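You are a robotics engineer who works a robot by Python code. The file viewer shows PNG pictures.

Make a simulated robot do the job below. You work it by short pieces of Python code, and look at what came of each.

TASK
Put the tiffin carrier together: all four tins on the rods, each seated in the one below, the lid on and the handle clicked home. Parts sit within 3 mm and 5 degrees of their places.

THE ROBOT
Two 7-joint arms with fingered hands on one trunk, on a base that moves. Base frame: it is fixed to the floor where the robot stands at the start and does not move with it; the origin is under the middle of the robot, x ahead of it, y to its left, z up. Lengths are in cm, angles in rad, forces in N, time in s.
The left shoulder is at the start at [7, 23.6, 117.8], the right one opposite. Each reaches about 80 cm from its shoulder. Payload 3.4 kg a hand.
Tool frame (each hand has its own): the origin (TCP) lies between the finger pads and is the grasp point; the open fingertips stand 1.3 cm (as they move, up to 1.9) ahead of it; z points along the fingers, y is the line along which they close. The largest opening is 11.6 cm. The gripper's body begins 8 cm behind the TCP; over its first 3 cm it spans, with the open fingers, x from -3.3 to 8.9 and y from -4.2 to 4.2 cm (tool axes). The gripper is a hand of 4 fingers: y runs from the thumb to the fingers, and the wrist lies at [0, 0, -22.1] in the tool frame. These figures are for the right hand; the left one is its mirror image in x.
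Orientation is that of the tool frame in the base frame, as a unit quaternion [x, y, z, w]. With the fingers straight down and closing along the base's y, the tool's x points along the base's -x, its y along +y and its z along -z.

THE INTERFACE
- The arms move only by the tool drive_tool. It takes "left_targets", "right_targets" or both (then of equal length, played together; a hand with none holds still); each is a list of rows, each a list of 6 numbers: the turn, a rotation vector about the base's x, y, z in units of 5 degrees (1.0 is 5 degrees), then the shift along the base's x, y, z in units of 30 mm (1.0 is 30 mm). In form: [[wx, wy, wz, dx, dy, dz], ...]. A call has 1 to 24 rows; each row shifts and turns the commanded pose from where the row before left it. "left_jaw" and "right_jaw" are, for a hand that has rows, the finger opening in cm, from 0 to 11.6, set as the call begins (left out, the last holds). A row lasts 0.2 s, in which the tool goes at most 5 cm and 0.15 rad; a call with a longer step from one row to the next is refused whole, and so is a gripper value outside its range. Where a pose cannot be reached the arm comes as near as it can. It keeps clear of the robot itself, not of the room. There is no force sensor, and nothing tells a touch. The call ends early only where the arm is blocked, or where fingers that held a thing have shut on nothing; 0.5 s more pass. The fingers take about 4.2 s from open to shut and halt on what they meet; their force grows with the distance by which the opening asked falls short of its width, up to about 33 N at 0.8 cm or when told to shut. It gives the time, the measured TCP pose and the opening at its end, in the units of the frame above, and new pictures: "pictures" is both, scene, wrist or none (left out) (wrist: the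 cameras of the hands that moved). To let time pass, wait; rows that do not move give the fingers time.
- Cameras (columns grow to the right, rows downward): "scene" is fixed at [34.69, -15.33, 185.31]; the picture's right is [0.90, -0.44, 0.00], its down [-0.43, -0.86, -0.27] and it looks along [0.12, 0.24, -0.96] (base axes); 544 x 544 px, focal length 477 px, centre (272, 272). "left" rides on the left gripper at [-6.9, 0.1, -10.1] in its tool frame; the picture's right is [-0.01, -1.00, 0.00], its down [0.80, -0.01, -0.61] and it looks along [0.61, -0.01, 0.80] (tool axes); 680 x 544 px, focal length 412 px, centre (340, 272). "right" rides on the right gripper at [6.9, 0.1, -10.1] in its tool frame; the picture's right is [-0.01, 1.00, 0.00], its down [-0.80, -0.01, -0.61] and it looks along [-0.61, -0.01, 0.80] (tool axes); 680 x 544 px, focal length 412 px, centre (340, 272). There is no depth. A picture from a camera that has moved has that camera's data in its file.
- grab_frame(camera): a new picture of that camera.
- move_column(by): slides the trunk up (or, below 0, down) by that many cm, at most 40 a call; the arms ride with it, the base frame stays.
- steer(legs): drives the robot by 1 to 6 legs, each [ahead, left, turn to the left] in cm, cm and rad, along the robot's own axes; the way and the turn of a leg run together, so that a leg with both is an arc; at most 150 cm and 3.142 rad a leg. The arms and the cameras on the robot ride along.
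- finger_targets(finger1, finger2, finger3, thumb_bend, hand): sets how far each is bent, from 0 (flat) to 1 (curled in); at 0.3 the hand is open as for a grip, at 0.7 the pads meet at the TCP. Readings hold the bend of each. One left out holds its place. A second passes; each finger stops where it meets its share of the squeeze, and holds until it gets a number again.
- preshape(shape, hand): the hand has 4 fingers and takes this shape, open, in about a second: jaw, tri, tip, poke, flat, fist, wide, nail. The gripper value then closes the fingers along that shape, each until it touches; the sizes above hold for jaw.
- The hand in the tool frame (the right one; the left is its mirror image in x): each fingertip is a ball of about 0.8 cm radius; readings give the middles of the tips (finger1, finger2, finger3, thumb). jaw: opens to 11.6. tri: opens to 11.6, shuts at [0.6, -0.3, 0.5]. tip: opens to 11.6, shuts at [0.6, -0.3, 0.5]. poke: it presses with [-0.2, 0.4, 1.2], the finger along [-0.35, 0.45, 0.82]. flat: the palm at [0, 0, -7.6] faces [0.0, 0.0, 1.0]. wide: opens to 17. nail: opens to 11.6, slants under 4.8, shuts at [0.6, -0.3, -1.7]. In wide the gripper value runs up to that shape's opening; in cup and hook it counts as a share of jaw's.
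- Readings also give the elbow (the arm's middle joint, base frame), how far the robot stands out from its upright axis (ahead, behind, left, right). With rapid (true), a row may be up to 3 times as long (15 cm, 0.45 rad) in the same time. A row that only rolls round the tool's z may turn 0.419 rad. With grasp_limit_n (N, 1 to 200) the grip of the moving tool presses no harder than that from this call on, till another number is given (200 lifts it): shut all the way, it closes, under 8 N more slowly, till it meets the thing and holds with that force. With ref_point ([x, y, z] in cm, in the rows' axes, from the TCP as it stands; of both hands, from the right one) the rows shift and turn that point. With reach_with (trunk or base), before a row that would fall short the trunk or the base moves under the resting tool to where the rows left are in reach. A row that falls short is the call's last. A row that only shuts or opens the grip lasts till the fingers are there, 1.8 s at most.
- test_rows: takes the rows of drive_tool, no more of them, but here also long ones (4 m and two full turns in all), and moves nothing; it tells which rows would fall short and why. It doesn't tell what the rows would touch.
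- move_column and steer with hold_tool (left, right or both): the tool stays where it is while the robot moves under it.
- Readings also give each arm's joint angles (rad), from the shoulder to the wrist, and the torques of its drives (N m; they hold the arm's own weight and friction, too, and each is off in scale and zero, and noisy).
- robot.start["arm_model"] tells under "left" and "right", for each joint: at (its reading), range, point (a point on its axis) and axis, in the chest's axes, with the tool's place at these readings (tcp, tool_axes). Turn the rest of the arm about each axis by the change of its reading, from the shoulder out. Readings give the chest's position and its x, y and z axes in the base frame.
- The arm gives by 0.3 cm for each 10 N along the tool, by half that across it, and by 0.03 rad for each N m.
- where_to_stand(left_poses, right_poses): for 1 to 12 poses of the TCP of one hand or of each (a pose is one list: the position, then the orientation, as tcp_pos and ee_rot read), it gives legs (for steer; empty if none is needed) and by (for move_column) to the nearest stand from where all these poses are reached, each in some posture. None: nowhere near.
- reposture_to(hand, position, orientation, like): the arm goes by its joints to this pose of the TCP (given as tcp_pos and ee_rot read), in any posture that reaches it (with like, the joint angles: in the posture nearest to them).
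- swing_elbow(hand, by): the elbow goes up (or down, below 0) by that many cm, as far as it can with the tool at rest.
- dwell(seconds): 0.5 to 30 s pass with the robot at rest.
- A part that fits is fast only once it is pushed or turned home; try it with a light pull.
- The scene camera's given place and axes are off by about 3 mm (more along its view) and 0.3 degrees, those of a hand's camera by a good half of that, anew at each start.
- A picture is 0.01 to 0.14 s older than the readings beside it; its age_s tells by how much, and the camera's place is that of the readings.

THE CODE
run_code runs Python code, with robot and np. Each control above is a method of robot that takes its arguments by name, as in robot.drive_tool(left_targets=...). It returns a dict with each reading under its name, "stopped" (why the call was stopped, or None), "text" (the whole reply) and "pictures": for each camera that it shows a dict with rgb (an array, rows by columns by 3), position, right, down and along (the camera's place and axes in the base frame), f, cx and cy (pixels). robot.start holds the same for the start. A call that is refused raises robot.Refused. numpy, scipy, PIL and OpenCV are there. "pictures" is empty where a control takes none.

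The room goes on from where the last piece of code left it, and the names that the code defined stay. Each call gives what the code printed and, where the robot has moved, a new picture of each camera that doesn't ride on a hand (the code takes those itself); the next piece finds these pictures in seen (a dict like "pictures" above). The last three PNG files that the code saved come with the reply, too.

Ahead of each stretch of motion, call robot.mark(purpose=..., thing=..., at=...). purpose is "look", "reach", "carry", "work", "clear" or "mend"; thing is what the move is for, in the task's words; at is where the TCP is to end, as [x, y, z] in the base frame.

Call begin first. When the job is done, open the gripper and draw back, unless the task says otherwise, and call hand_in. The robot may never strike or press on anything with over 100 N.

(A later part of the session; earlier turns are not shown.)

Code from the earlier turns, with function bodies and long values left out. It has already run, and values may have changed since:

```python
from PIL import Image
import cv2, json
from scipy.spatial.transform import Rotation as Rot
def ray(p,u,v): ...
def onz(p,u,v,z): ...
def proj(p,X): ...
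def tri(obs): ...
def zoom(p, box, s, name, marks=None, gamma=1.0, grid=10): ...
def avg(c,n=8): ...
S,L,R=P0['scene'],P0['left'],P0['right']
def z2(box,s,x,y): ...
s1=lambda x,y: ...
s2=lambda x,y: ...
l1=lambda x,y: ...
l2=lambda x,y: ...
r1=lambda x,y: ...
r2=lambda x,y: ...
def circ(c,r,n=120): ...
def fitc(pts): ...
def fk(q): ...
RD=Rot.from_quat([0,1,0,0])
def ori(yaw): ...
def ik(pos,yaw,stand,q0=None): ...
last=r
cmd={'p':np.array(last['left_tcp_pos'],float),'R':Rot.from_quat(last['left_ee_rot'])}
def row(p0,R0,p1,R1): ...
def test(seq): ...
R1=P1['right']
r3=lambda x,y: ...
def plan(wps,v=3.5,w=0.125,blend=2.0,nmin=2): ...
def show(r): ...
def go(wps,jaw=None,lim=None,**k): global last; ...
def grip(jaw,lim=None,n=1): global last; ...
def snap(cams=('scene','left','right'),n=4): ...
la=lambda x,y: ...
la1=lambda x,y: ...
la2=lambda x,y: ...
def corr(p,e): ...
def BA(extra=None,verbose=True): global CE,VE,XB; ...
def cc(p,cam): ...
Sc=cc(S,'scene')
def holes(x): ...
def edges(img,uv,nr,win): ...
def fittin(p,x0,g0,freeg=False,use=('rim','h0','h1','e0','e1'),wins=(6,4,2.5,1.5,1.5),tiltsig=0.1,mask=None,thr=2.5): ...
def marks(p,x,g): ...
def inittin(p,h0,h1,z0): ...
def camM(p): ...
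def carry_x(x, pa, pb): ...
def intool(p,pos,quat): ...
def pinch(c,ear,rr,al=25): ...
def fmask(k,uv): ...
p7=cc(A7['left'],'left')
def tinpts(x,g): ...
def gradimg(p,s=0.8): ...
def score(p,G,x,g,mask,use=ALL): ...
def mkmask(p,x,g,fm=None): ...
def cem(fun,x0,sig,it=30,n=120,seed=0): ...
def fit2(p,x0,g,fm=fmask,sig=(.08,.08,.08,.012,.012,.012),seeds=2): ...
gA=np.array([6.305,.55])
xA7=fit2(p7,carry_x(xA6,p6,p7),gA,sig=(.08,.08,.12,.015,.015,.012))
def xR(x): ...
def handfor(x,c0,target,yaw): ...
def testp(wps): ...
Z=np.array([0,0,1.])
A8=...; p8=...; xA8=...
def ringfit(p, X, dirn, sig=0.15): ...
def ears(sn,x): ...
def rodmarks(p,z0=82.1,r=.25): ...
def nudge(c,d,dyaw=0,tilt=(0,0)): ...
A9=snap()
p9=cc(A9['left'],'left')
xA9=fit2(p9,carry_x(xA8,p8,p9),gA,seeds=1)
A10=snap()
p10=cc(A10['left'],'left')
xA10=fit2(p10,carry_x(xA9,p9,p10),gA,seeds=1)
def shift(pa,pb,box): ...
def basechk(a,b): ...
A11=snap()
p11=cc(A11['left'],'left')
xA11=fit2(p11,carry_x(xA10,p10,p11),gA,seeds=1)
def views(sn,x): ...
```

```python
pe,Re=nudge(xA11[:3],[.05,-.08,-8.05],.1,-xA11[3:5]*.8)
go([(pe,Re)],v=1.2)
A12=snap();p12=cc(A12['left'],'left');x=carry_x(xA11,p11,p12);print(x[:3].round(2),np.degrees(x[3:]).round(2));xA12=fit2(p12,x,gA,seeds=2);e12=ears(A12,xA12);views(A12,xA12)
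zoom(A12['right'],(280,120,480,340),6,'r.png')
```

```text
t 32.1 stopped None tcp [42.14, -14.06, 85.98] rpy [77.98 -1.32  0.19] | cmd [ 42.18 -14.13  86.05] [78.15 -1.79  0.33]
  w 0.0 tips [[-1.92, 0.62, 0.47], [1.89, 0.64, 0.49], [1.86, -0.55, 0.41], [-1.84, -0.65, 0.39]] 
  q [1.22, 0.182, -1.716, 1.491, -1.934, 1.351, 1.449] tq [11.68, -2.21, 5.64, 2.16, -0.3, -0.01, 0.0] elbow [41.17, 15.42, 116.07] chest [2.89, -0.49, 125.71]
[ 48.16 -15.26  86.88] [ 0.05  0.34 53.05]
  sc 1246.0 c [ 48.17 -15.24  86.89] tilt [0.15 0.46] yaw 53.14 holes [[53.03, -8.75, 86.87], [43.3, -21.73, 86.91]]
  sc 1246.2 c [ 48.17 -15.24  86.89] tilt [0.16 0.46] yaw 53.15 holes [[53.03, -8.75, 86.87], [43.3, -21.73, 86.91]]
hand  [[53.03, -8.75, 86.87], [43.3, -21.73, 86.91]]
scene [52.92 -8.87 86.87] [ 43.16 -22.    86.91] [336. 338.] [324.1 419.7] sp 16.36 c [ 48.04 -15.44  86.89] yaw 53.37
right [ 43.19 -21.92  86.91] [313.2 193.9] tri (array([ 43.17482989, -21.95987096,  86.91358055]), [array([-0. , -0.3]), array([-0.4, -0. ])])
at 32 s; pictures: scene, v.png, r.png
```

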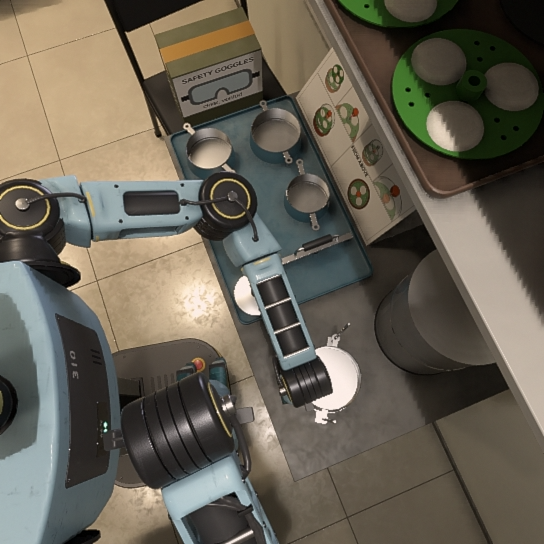

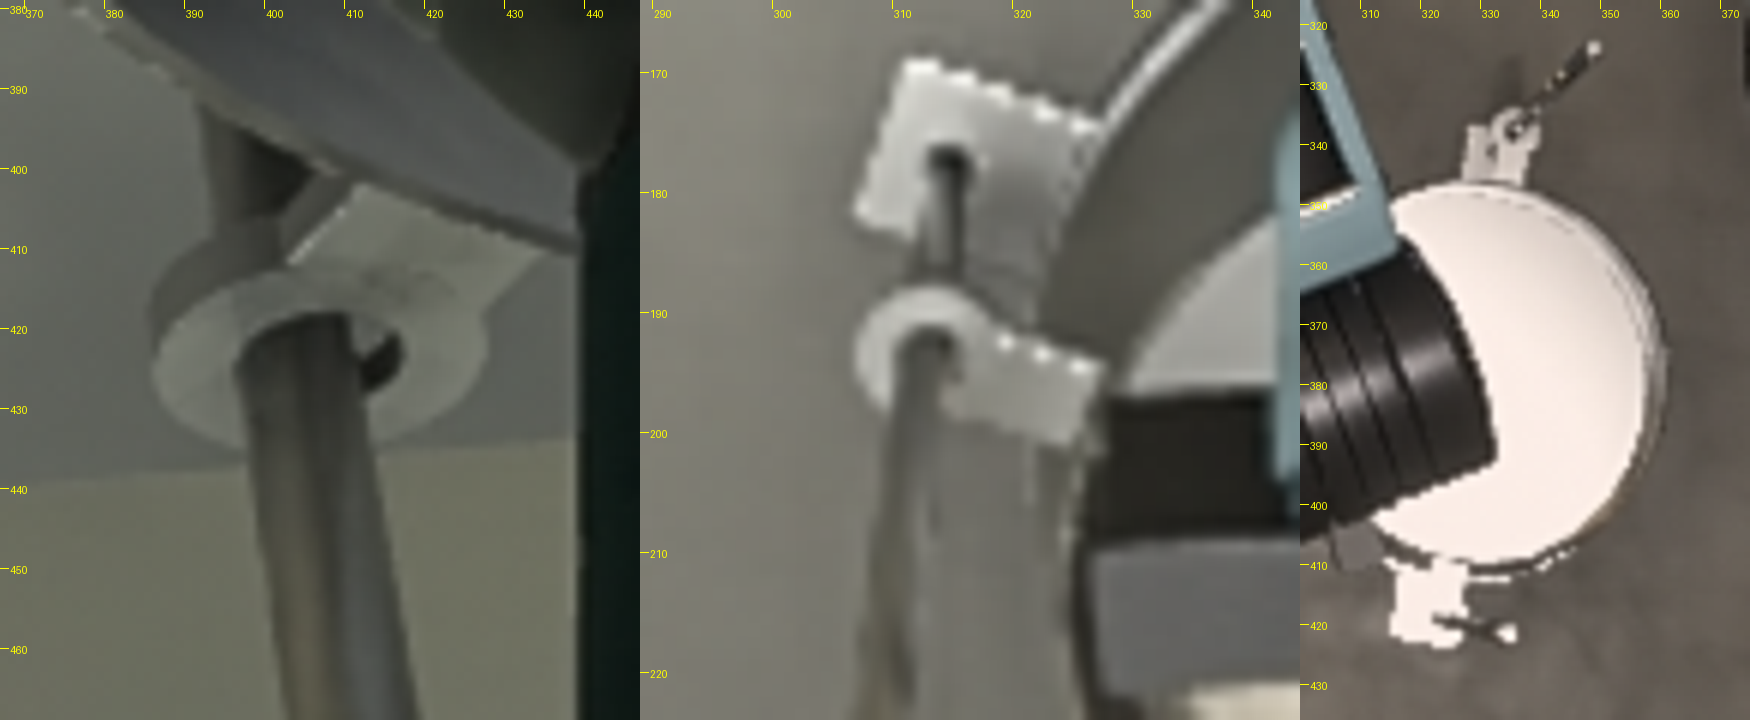

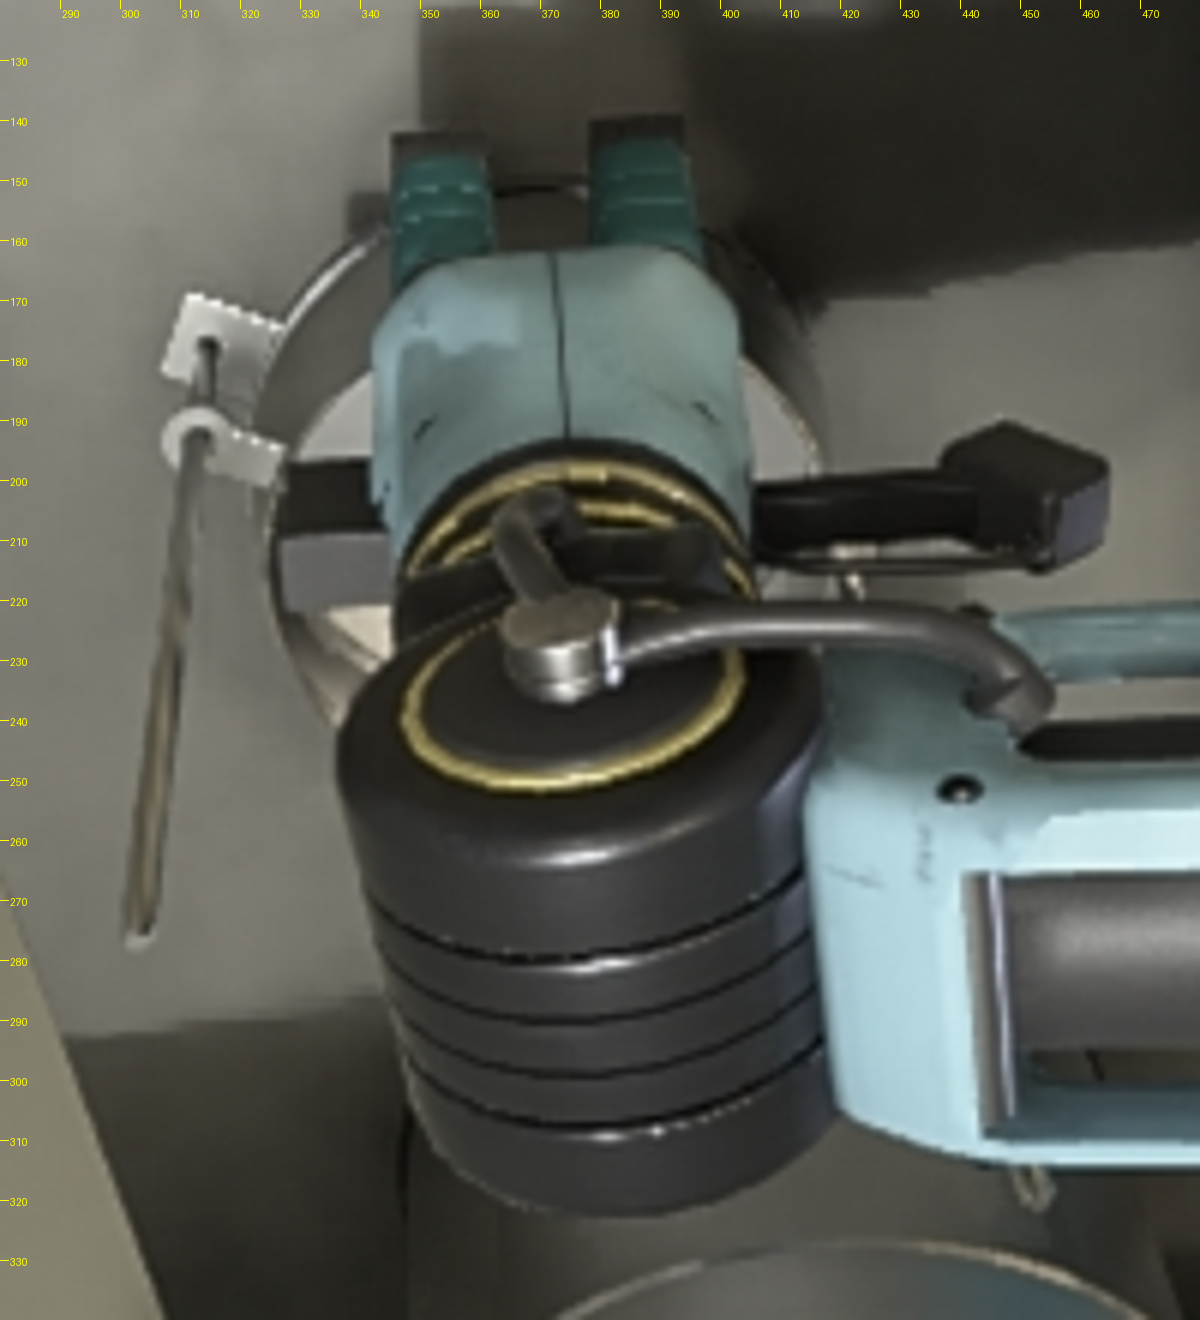

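```python
go([(cmd['p']+[-.06,-.02,-.35],cmd['R'])],v=.5)
A13=snap();p13=cc(A13['left'],'left');x=carry_x(xA12,p12,p13);print(x[:3].round(2),np.degrees(x[3:]).round(2));xA13=fit2(p13,x,gA,seeds=2);e13=ears(A13,xA13);views(A13,xA13)
```

```text
t 32.8 stopped None tcp [42.16, -14.0, 85.71] rpy [77.98 -1.4   0.1 ] | cmd [ 42.12 -14.15  85.7 ] [78.15 -1.79  0.33]
  w 0.0 tips [[-1.92, 0.62, 0.47], [1.89, 0.64, 0.49], [1.86, -0.55, 0.41], [-1.84, -0.65, 0.39]] 
  q [1.216, 0.183, -1.719, 1.492, -1.941, 1.346, 1.45] tq [10.5, -2.92, 5.29, 1.99, -0.07, 0.13, 0.03] elbow [41.18, 15.65, 115.87] chest [2.88, -0.49, 125.72]
[ 48.07 -15.31  86.75] [-0.    0.32 53.11]
  sc 1271.9 c [ 48.07 -15.32  86.77] tilt [-0.41 -0.03] yaw 52.98 holes [[52.95, -8.85, 86.73], [43.18, -21.8, 86.82]]
  sc 1271.8 c [ 48.07 -15.32  86.77] tilt [-0.41 -0.02] yaw 52.98 holes [[52.95, -8.85, 86.73], [43.18, -21.8, 86.82]]
hand  [[52.95, -8.85, 86.73], [43.18, -21.8, 86.82]]
scene [52.9  -8.82 86.73] [ 43.14 -21.98  86.82] [335.6 337.9] [323.9 419.6] sp 16.39 c [ 48.02 -15.4   86.77] yaw 53.45
right [ 43.12 -21.81  86.82] [313.8 192.9] tri (array([ 43.18185261, -21.92325278,  86.62228706]), [array([-0.1, -0.4]), array([-0.6, -0. ])])
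at 33 s; pictures: scene, v.png
```

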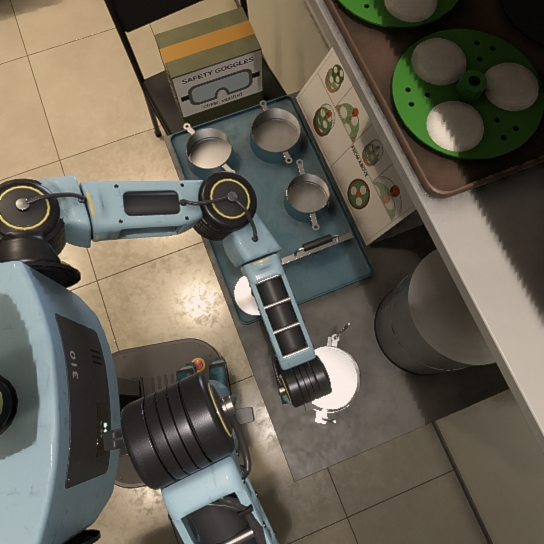

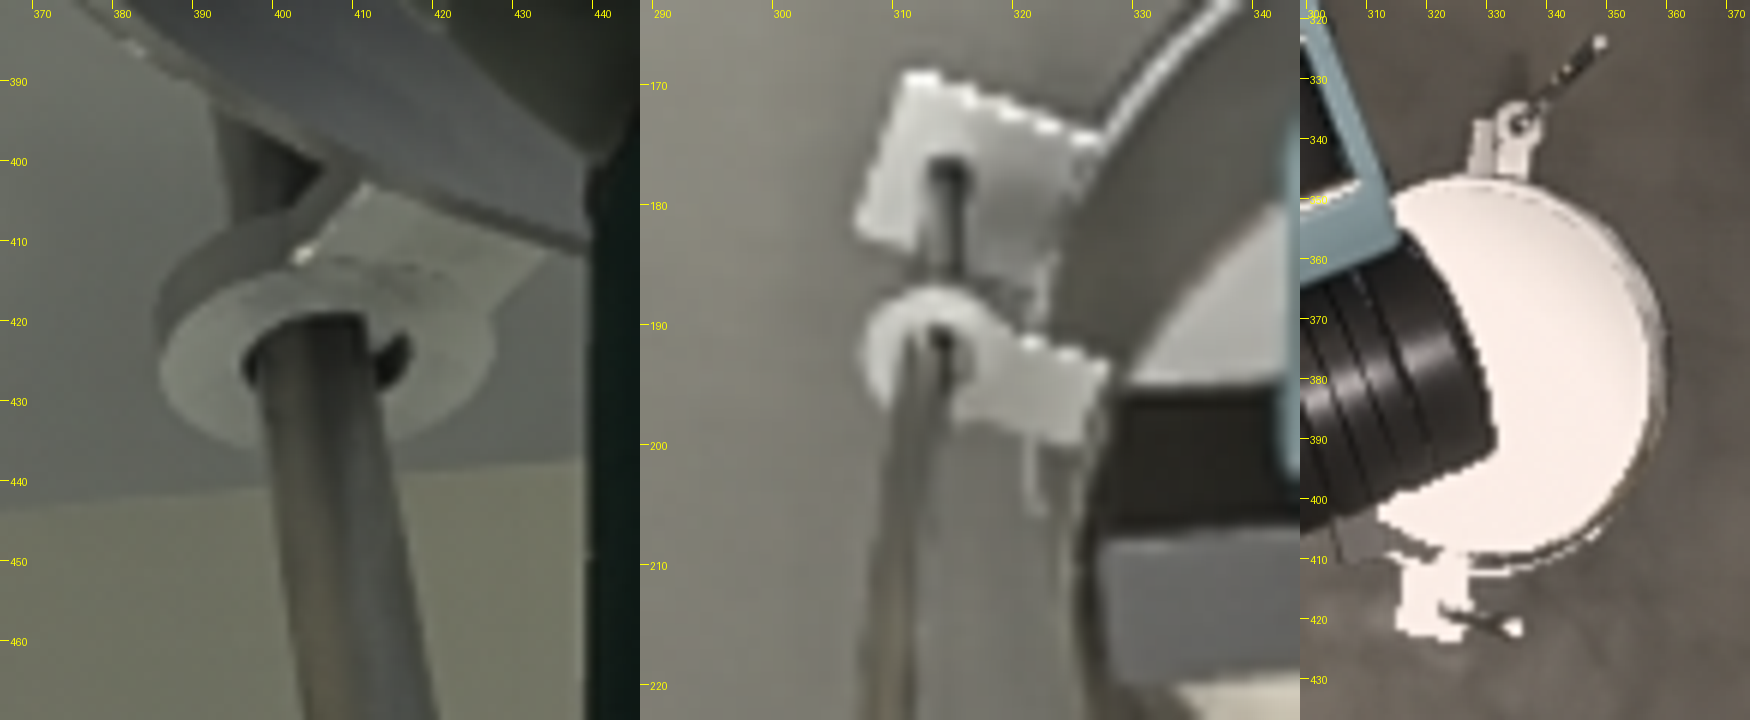

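```python
robot.mark(purpose='clear',thing='largest tin',at=list(cmd['p']+[0,0,6]))
grip(3.0,n=1)
A14=snap(('left','right'));p14=cc(A14['left'],'left');xA14=fit2(p14,xA13,gA,seeds=1)
assert last['left_grip_width']>2
xy,yw=pinch([63.32,39.92],85.2,5.83);print(xy,yw)
wps=[(cmd['p']+[0,0,6.5],78),([42,2,96],88),([52,28,96],105),([*xy,91.5],yw)]
if testp(wps+[([*xy,86],yw)]):
    robot.mark(purpose='reach',thing='second tin',at=[*xy,86.0])
    go(wps,blend=1.5)
    B1=snap();pB1=cc(B1['left'],'left');xB=np.r_[63.32,39.92,86.9,0,0,np.radians(85.2)];gB=np.array([5.83,.55])
    zoom(pB1,(0,0,680,544),2,'l.png',marks=marks(pB1,xB,gB)[::3],grid=50)
    zoom(B1['right'],(280,120,480,340),6,'r.png')
```

```text
t 34.0 stopped None tcp [41.98, -14.1, 85.7] rpy [77.99 -1.74  0.22] | cmd [ 42.12 -14.15  85.7 ] [78.15 -1.79  0.33]
  w 3.13 tips [[-1.89, 2.29, 0.46], [1.88, 2.32, 0.53], [1.83, -2.34, 0.58], [-1.83, -2.29, 0.4]] 
  q [1.215, 0.182, -1.721, 1.492, -1.943, 1.346, 1.454] tq [11.36, -1.91, 5.33, 1.87, -0.01, 0.06, -0.04] elbow [41.0, 15.61, 115.74] chest [2.86, -0.47, 125.71]
  sc 1188.1 c [ 47.97 -15.12  86.69] tilt [-0.24  0.  ] yaw 53.29 holes [[52.81, -8.61, 86.67], [43.12, -21.62, 86.72]]
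[58.05539616 37.98300294] 110.2
every row is in reach
t 39.4 stopped None tcp [57.96, 37.97, 91.56] rpy [110.36   0.09   0.07] | cmd [58.06 37.98 91.5 ] [110.2   0.   -0. ]
  w 3.13 tips [[-1.89, 2.29, 0.46], [1.88, 2.32, 0.53], [1.83, -2.34, 0.58], [-1.83, -2.29, 0.4]] 
  q [1.201, 1.414, -1.518, 1.452, -1.592, 1.253, 0.674] tq [6.7, 2.86, 5.44, 0.65, -0.06, 0.05, 0.02] elbow [29.55, 44.1, 123.61] chest [2.89, -0.29, 125.77]
at 39 s; pictures: scene, l.png, r.png
```

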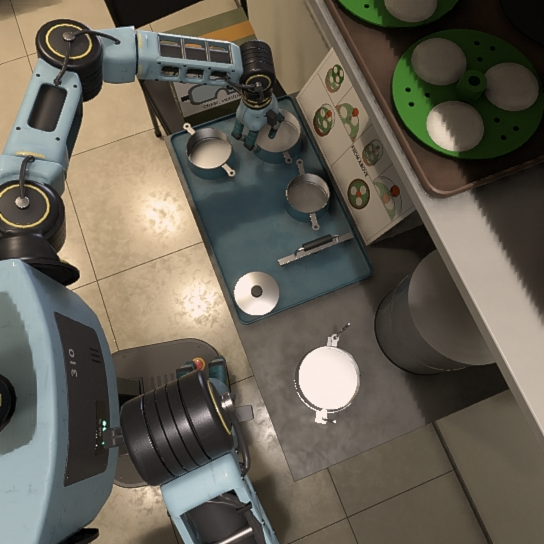

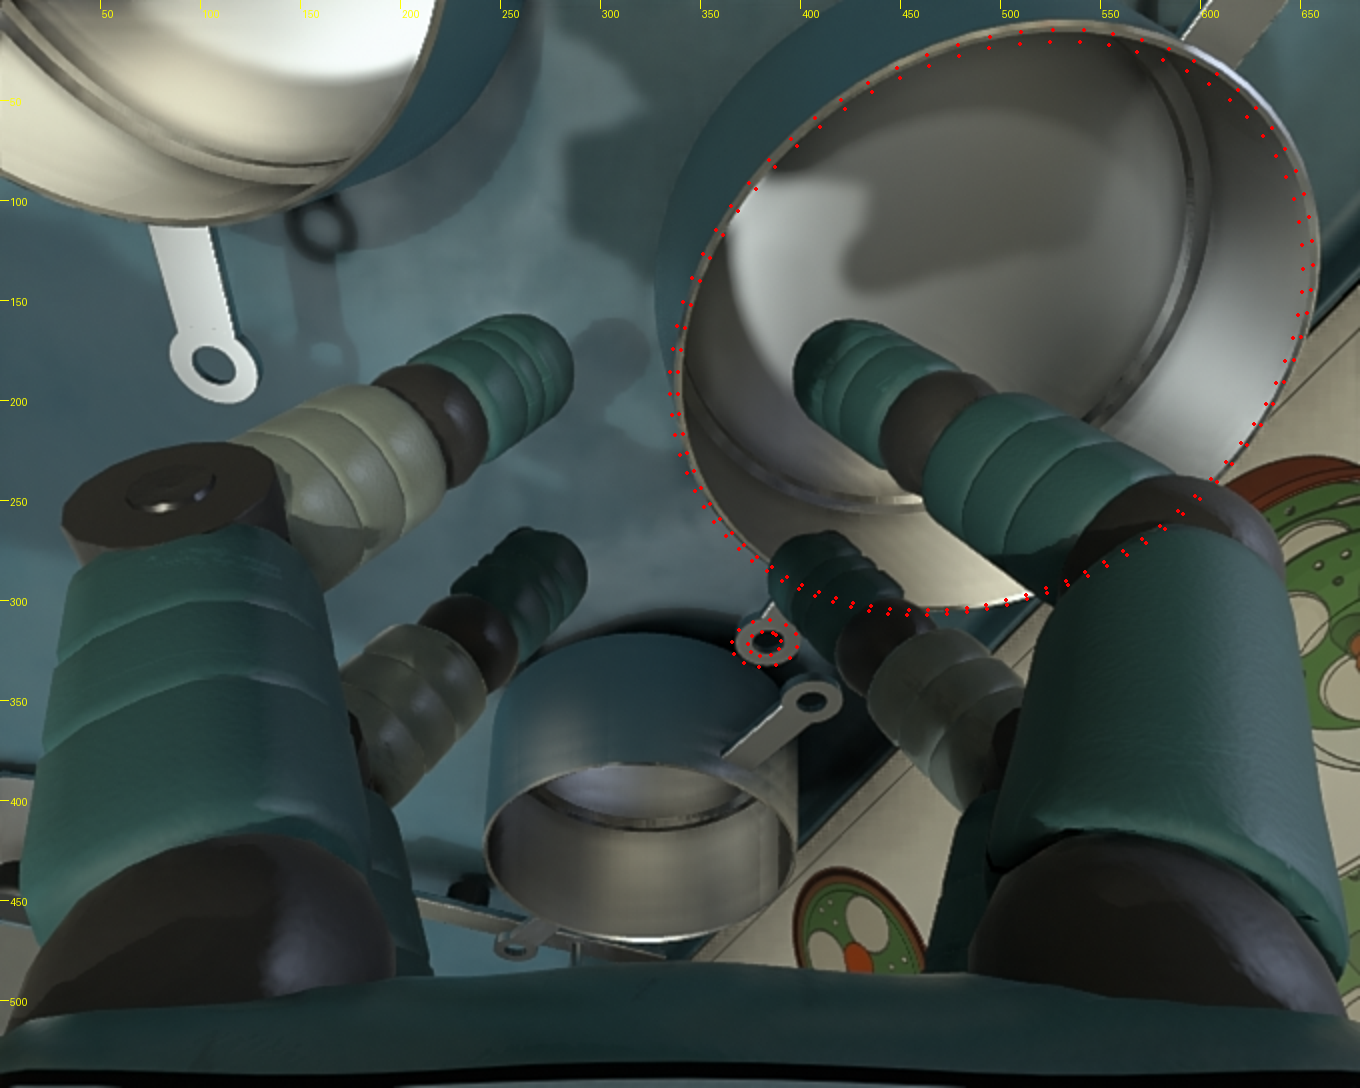

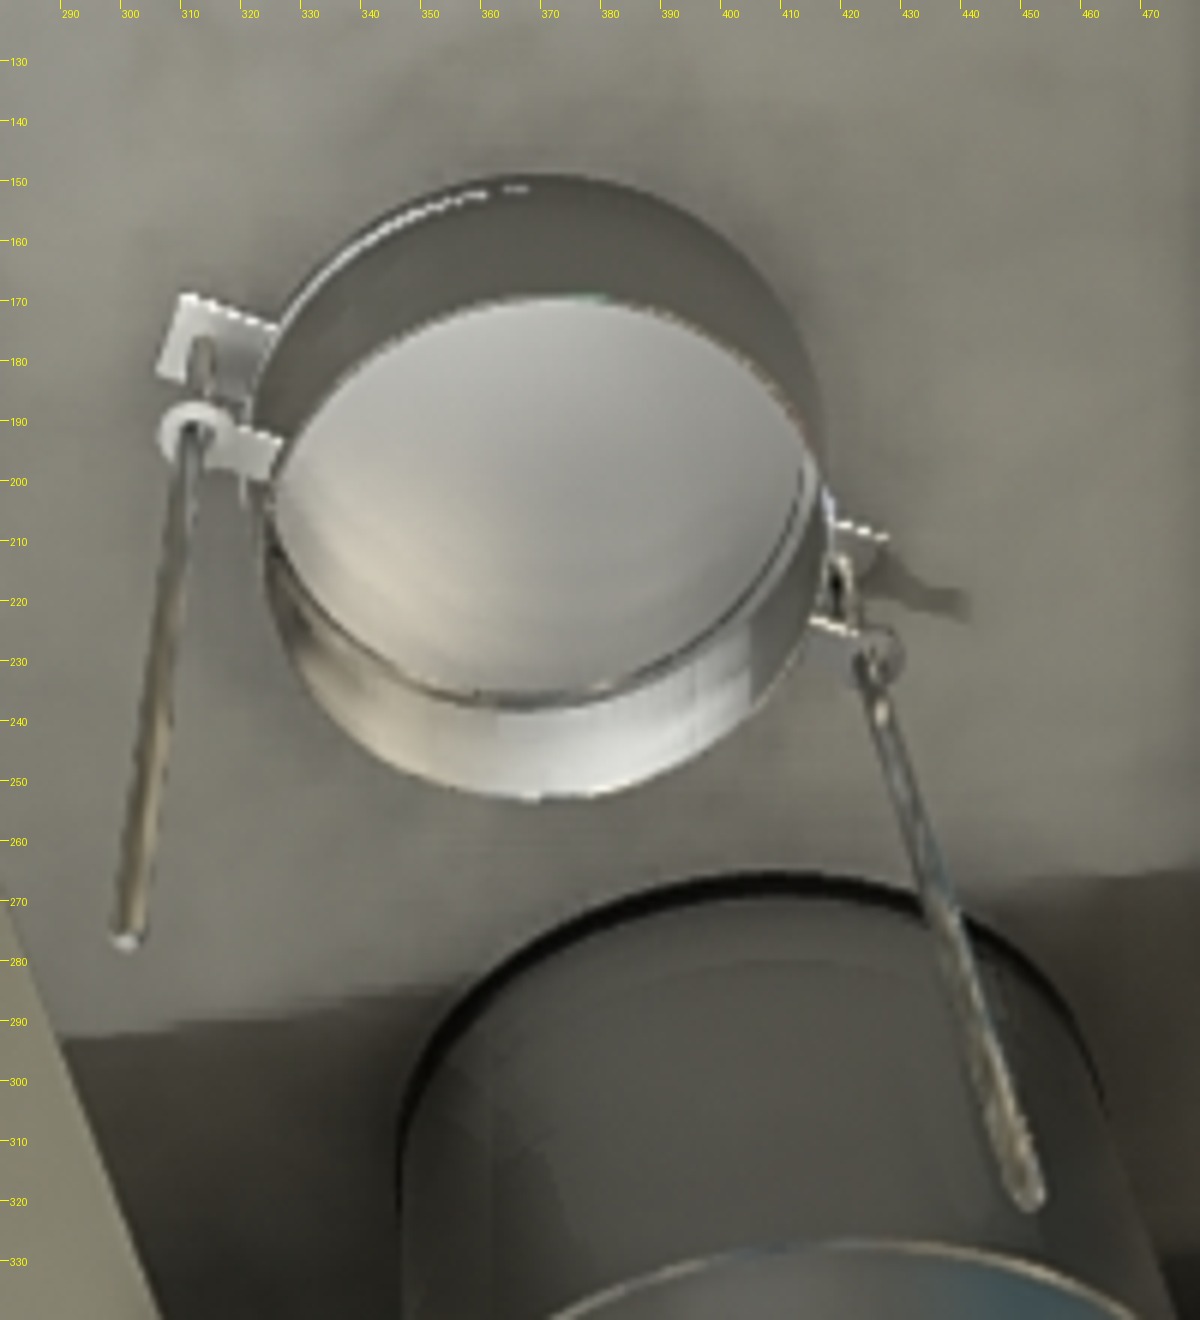

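```python
def polymask(polys):
    m=np.zeros((544,680),np.uint8)
    for q in polys: cv2.fillPoly(m,[np.array(q,np.int32)//2],1)
    m=cv2.dilate(m,np.ones((7,7),np.uint8))
    return lambda k,uv:m[np.clip(uv[:,1].astype(int),0,543),np.clip(uv[:,0].astype(int),0,679)]==0
m3=polymask([[(790,360),(830,318),(880,318),(1060,400),(1240,485),(1290,560),(1360,960),(1360,1088),(0,1088),(0,965),(920,965),(955,800),(860,700),(765,600),(780,540),(840,528),(1020,660),(1040,600),(800,420)]])
m0=polymask([[(900,810),(955,780),(950,600),(1000,480),(1120,480),(1260,800),(1310,920),(1360,1088),(0,1088),(0,960),(878,960),(878,815)]])
def fitg(p,x0,g0,fm,sig=(.12,.12,.1,.003,.003,.01,.04,.01),seeds=3):
    G=gradimg(p).astype(np.float32);M=mkmask(p,x0,g0,fm);sig=np.array(sig);y0=np.r_[x0,g0]
    rs=[cem(lambda y:score(p,G,y[:6],y[6:],M)-2*(((y-y0)/sig)**2).sum(),y0,sig,seed=s,n=160,it=35) for s in range(seeds)]
    for sc,x in rs: print('  sc %.1f'%sc,'c',x[:3].round(2),'tilt',np.degrees(x[3:5]).round(2),'yaw',np.degrees(x[5]).round(2),x[6:].round(3))
    y=max(rs,key=lambda a:a[0])[1];return y[:6],y[6:]
xB1,gB=fitg(pB1,xB+[.05,.1,0,0,0,0],[5.82,.55],m3)
print(onz(pB1,213/2,364/2,86.9),onz(pB1,812/2,700/2,86.9),onz(pB1,516/2,944/2,86.9))
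zoom(pB1,(300,0,680,380),3,'l.png',marks=marks(pB1,xB1,gB)[::2],grid=50)
zoom(B1['scene'],(270,450,330,500),14,'s.png');zoom(R1,(205,100,265,140),14,'r.png')
```

```text
sc 2208.5 c [63.31 40.09 86.96] tilt [-0.17 -0.1 ] yaw 85.42 [5.802 0.549]
  sc 2208.5 c [63.31 40.08 86.96] tilt [-0.16 -0.1 ] yaw 85.41 [5.803 0.549]
  sc 2208.7 c [63.31 40.08 86.96] tilt [-0.16 -0.1 ] yaw 85.42 [5.803 0.55 ]
[49.481418   34.86101631 86.9       ] [64.66509877 30.42113222 86.9       ] [60.51114421 15.00261343 86.9       ]
at 39 s; pictures: l.png, s.png, r.png
```

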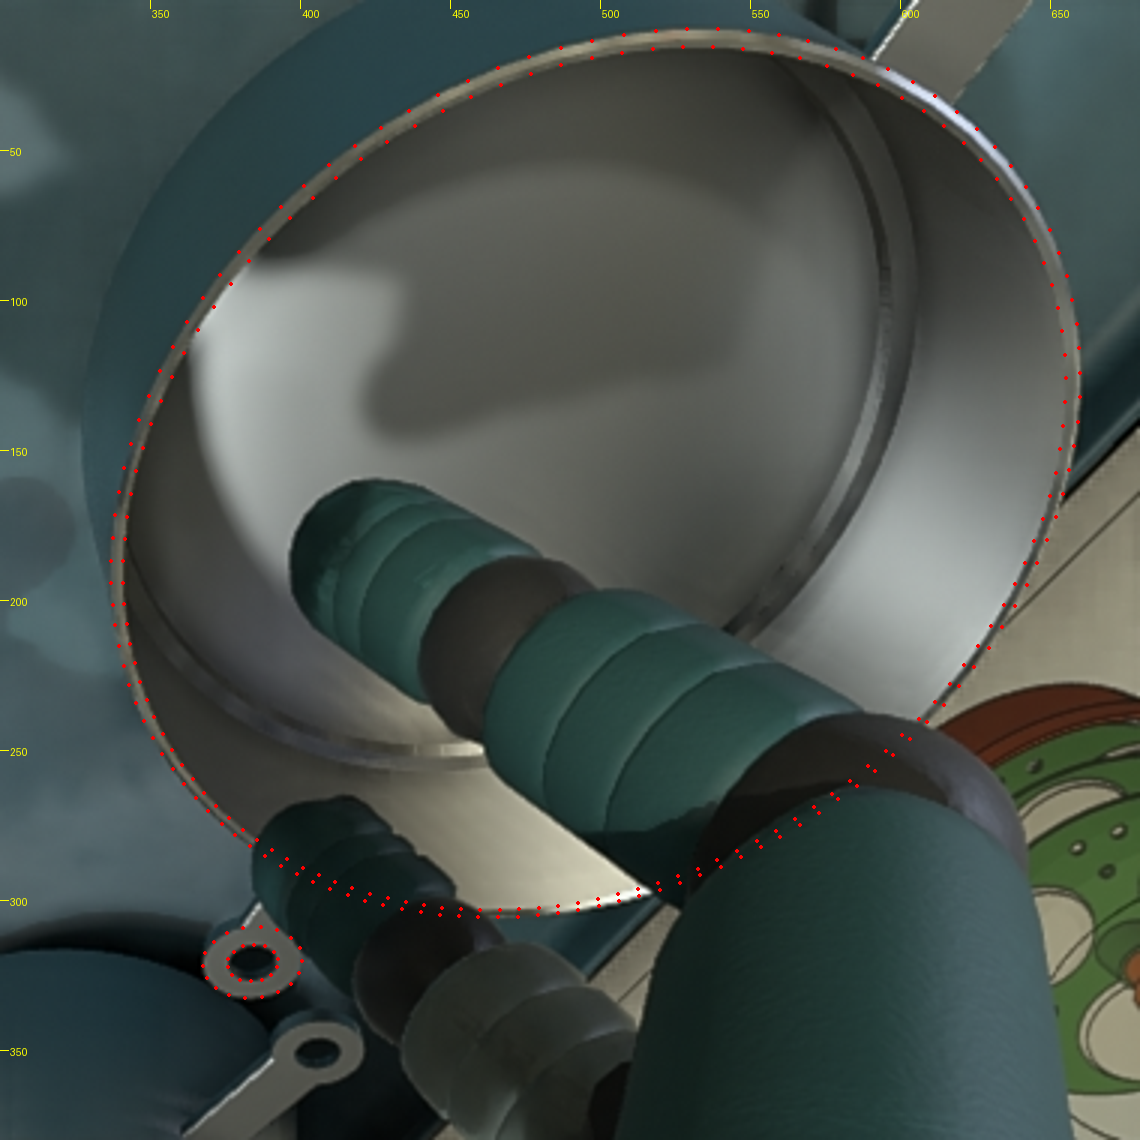

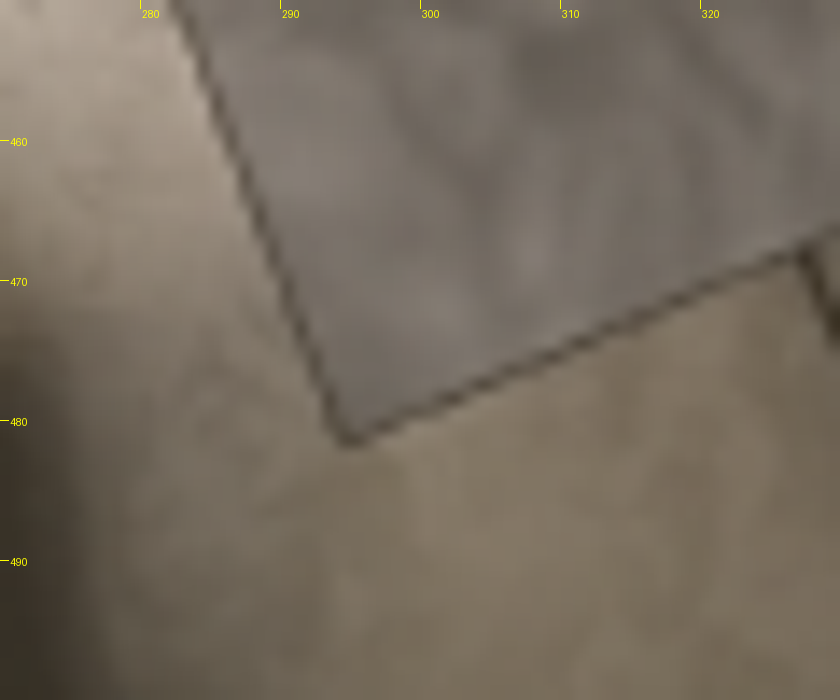

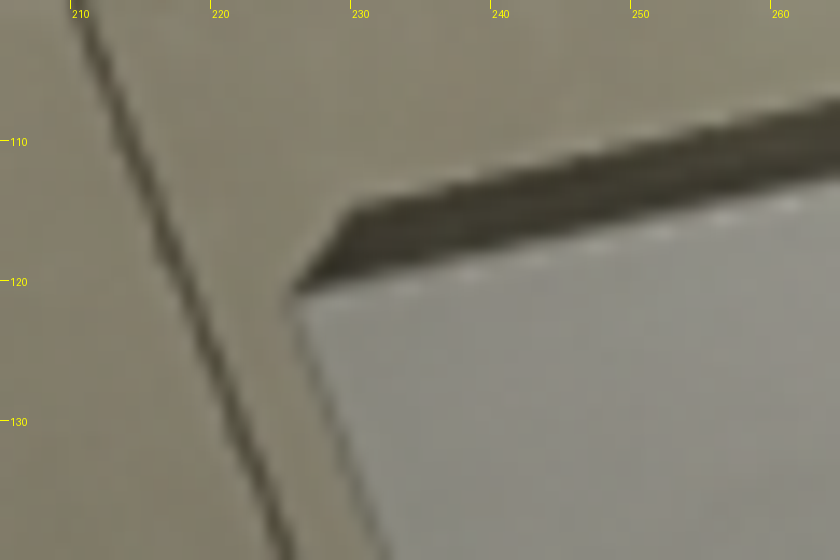

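```python
print('table',tri([(Sc,294.4,482.1),(cc(R1,'right'),225.3,121.3),(cc(R,'right'),109.3,102.3)]))
gB=np.array([5.803,.55])
xy,yw=pinch([63.33,40.04],85.4,5.80)
robot.mark(purpose='reach',thing='second tin',at=[*xy,86.0])
go([([*xy,85.95],yw)],v=2.2)
grip(0,n=2)
robot.mark(purpose='carry',thing='second tin',at=[42.6,-14.2,90.8])
go([(cmd['p']+[0,0,3],yw),(cmd['p']+[-1,-.3,6.5],yw)],v=2.2,blend=1)
B2=snap(('left',));pB2=cc(B2['left'],'left')
xB2=fit2(pB2,xB1+[-1,-.3,6.5,0,.015,0],gB,fm=m0,sig=(.12,.12,.15,.012,.015,.012),seeds=3)
zoom(pB2,(300,0,680,480),3,'l.png',marks=marks(pB2,xB2,gB)[::2],grid=50)
```

```text
table (array([ 32.68522056, -30.20580066,  81.86012725]), [array([ 0.1, -0.3]), array([-0. ,  0.2]), array([-0.4, -0.6])])
t 40.7 stopped None tcp [58.17, 38.15, 85.92] rpy [110.36   0.25   0.04] | cmd [58.1  38.1  85.95] [110.4   0.   -0. ]
  w 3.13 tips [[-1.89, 2.29, 0.46], [1.88, 2.32, 0.53], [1.83, -2.34, 0.58], [-1.83, -2.29, 0.4]] 
  q [1.098, 1.328, -1.555, 1.332, -1.576, 1.115, 0.639] tq [6.77, 4.64, 5.05, 0.49, -0.1, -0.01, 0.03] elbow [30.72, 43.01, 121.6] chest [2.89, -0.29, 125.77]
t 42.8 stopped None tcp [58.18, 38.15, 85.88] rpy [110.36   0.22  -0.12] | cmd [58.1  38.1  85.95] [110.4   0.   -0. ]
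  w 0.32 tips [[-1.96, 0.51, 0.45], [1.94, 0.69, 0.34], [1.92, -0.63, 0.4], [-1.77, -0.73, 0.26]] 
  q [1.096, 1.328, -1.555, 1.332, -1.576, 1.115, 0.637] tq [7.75, 4.1, 5.29, 0.19, -0.04, 0.09, -0.01] elbow [30.72, 43.01, 121.6] chest [2.92, -0.28, 125.76]
t 44.4 stopped None tcp [57.11, 37.89, 92.39] rpy [110.36   0.25   0.04] | cmd [57.1  37.8  92.45] [110.4   0.   -0. ]
  w 0.32 tips [[-1.96, 0.51, 0.45], [1.94, 0.69, 0.34], [1.92, -0.63, 0.4], [-1.77, -0.73, 0.26]] 
  q [1.18, 1.454, -1.482, 1.508, -1.597, 1.272, 0.689] tq [7.61, 3.13, 6.48, 0.3, -0.02, 0.07, -0.03] elbow [28.35, 44.67, 123.66] chest [2.91, -0.27, 125.76]
  sc 1144.8 c [62.47 39.72 93.43] tilt [0.38 0.57] yaw 85.53 holes [[63.11, 47.81, 93.47], [61.84, 31.64, 93.38]]
  sc 1151.3 c [62.47 39.72 93.43] tilt [0.4  0.66] yaw 85.6 holes [[63.09, 47.81, 93.48], [61.85, 31.64, 93.38]]
  sc 1135.9 c [62.47 39.7  93.38] tilt [-0.    0.25] yaw 85.5 holes [[63.11, 47.78, 93.37], [61.84, 31.61, 93.38]]
at 44 s; pictures: scene, l.png
```

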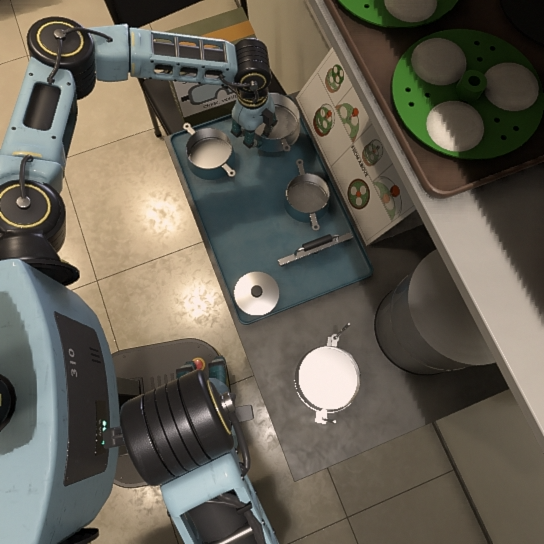

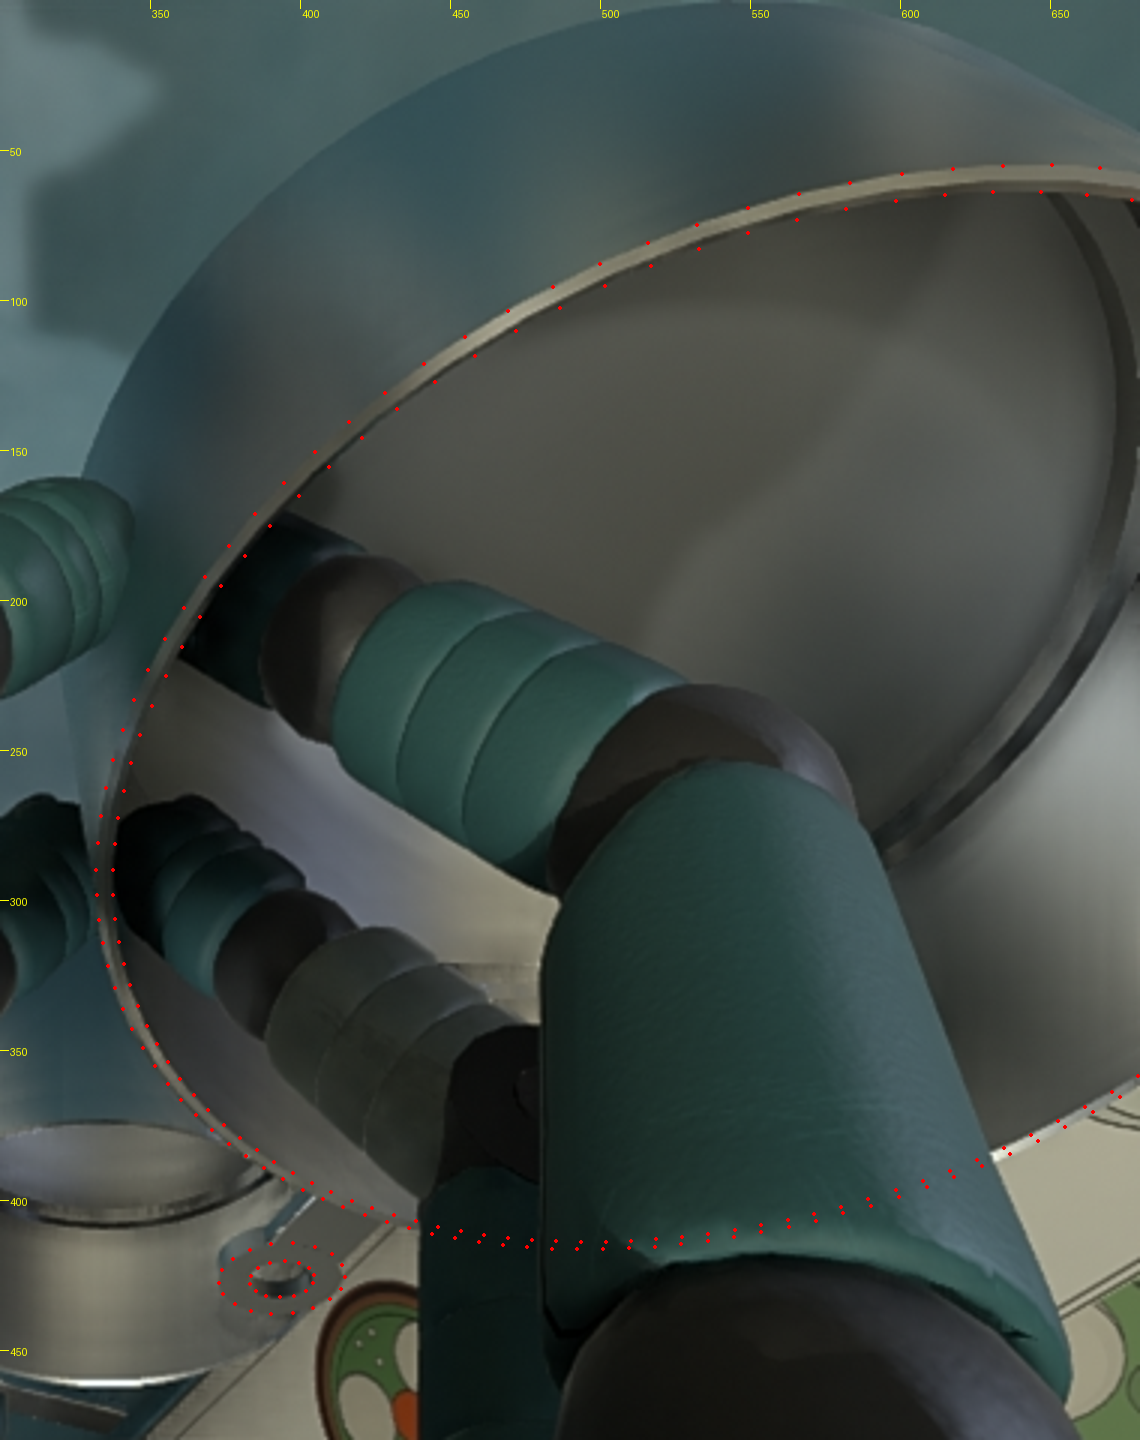

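```python
TG=np.array([47.95,-15.40,105.3]);TY=53.3
def hover(x,p):
    xx=carry_x(x,p,p8)+[-.11,-.12,-.03,0,0,np.radians(.07)]
    return handfor(xx,A8['cmd'],TG,TY)
x=carry_x(xA7,p7,p8);print('A drift in hand',(xA8-x)[:3].round(2),np.degrees((xA8-x)[3:]).round(2))
ph,Rh=hover(xB2,pB2);print(ph,(Rh*RD.inv()).as_euler('zyx',degrees=True))
wps=[([49,28,95.5],104),([44,14,104],94),([42.5,1,110],85),(ph+5.4*Z,Rh),(ph,Rh)]
if testp(wps+[(ph-15*Z,Rh)]):
    robot.mark(purpose='carry',thing='second tin',at=list(ph-13.8*Z))
    go(wps,blend=1.2)
    B3=snap();pB3=cc(B3['left'],'left');x=carry_x(xB2,pB2,pB3);xB3=fit2(pB3,x,gB,fm=m0);e=ears(B3,xB3);views(B3,xB3)
```

```text
A drift in hand [ 0.02 -0.04 -0.1 ] [-0.18  0.65 -0.42]
[ 42.59248388 -13.72261093 104.52931107] [78.15902631 -0.05559506 -0.7027086 ]
every row is in reach
t 49.9 stopped None tcp [42.52, -13.59, 104.54] rpy [78.39 -0.18 -0.59] | cmd [ 42.59 -13.72 104.53] [78.16 -0.06 -0.7 ]
  w 0.32 tips [[-1.96, 0.51, 0.45], [1.94, 0.69, 0.34], [1.92, -0.63, 0.4], [-1.76, -0.73, 0.32]] 
  q [1.487, 0.262, -1.459, 1.684, -1.649, 1.658, 1.491] tq [11.85, -0.67, 6.59, 1.36, -0.1, 0.03, 0.03] elbow [43.06, 17.05, 124.03] chest [2.87, -0.45, 125.8]
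  sc 1377.5 c [ 48.04 -14.85 105.57] tilt [-0.16  0.26] yaw 53.38 holes [[52.88, -8.34, 105.53], [43.21, -21.36, 105.61]]
  sc 1377.7 c [ 48.04 -14.85 105.57] tilt [-0.15  0.24] yaw 53.37 holes [[52.88, -8.34, 105.53], [43.21, -21.36, 105.6]]
hand  [[52.88, -8.34, 105.53], [43.21, -21.36, 105.6]]
scene [ 52.82  -8.48 105.53] [ 43.13 -21.45 105.6 ] [348.8 320.6] [334.9 419.4] sp 16.2 c [ 47.97 -14.97 105.57] yaw 53.24
right [ 43.   -21.32 105.6 ] [306.6 283.5] tri (array([ 43.16523589, -21.43860579, 105.36016086]), [array([-0. , -0.2]), array([-0.4, -0. ])])
at 50 s; pictures: scene, v.png
```

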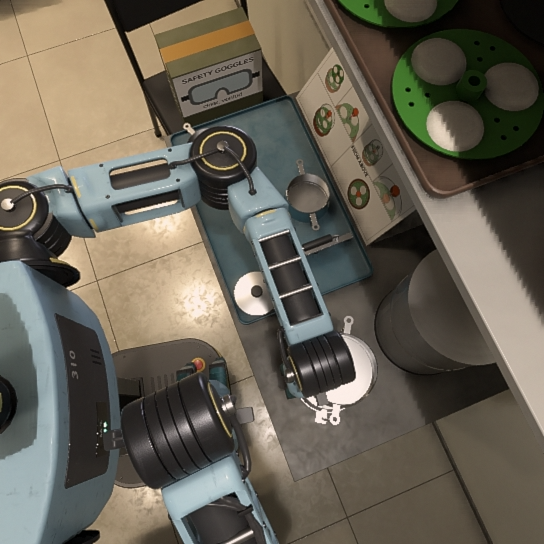

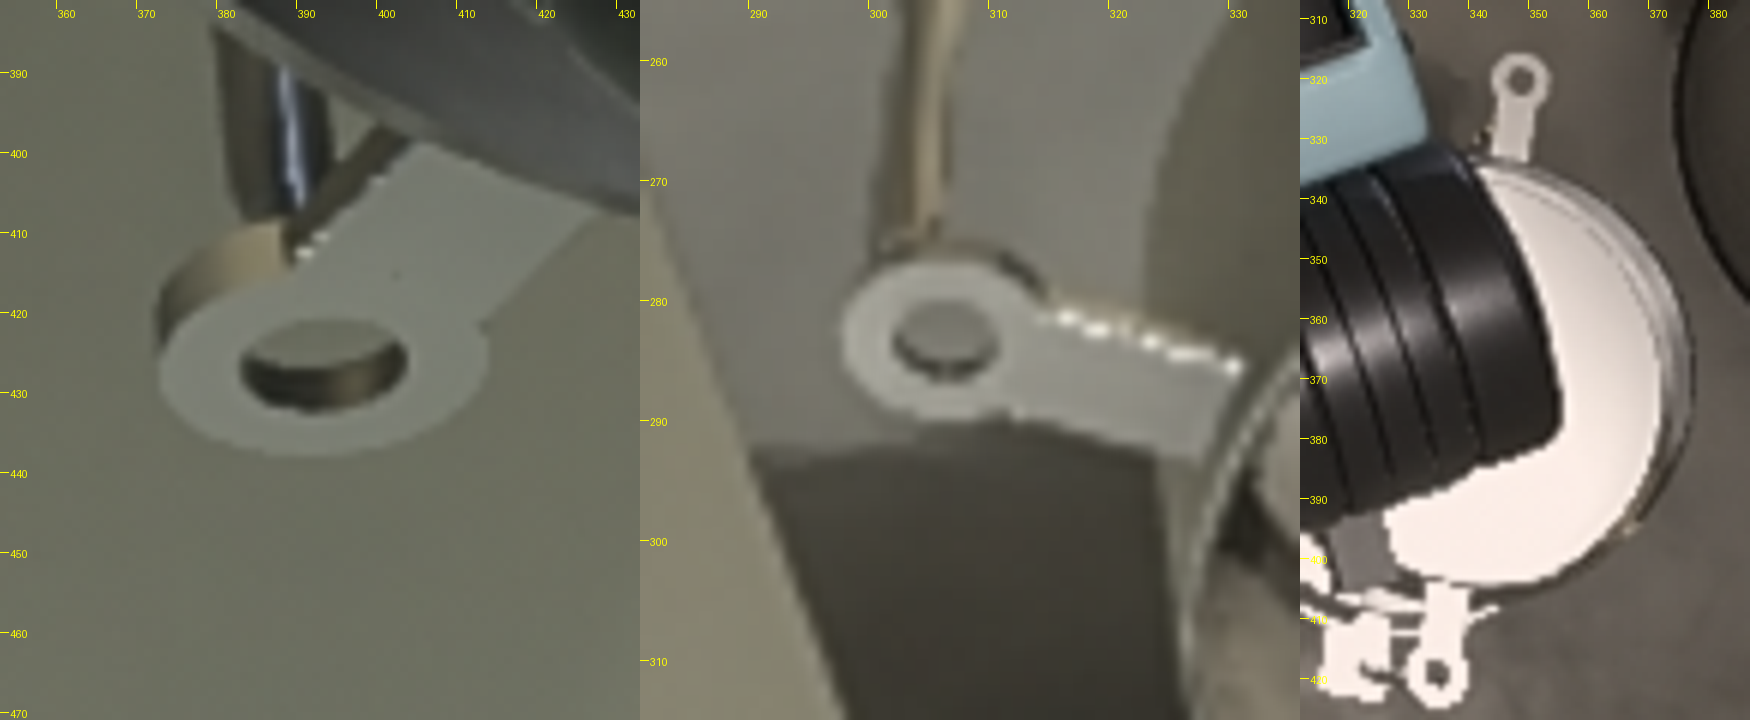

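```python
go([nudge(xB3[:3],[-.01,-.41,-.3],.05,-xB3[3:5]*.5)])
B4=snap();pB4=cc(B4['left'],'left');xB4=fit2(pB4,carry_x(xB3,pB3,pB4),gB,fm=m0,seeds=1);e=ears(B4,xB4);views(B4,xB4)
```

```text
t 50.9 stopped None tcp [42.63, -13.97, 104.09] rpy [78.39 -0.18 -0.59] | cmd [ 42.58 -14.14 104.22] [78.21 -0.18 -0.63]
  w 0.32 tips [[-1.96, 0.51, 0.45], [1.94, 0.69, 0.34], [1.92, -0.63, 0.4], [-1.76, -0.73, 0.32]] 
  q [1.482, 0.246, -1.464, 1.665, -1.656, 1.653, 1.487] tq [12.21, -1.52, 6.58, 0.86, -0.13, -0.02, -0.05] elbow [43.07, 16.78, 123.73] chest [2.87, -0.45, 125.8]
  sc 1393.1 c [ 47.98 -15.3  105.11] tilt [-0.08  0.32] yaw 53.34 holes [[52.83, -8.79, 105.07], [43.14, -21.8, 105.14]]
hand  [[52.83, -8.79, 105.07], [43.14, -21.8, 105.14]]
scene [ 52.84  -8.88 105.07] [ 43.16 -21.85 105.14] [349.6 323.1] [335.9 421.6] sp 16.19 c [ 48.   -15.36 105.11] yaw 53.28
right [ 43.08 -21.76 105.14] [302.7 282.1] tri (array([ 43.18997617, -21.83960691, 104.97991924]), [array([-0. , -0.2]), array([-0.3, -0. ])])
at 51 s; pictures: scene, v.png
```

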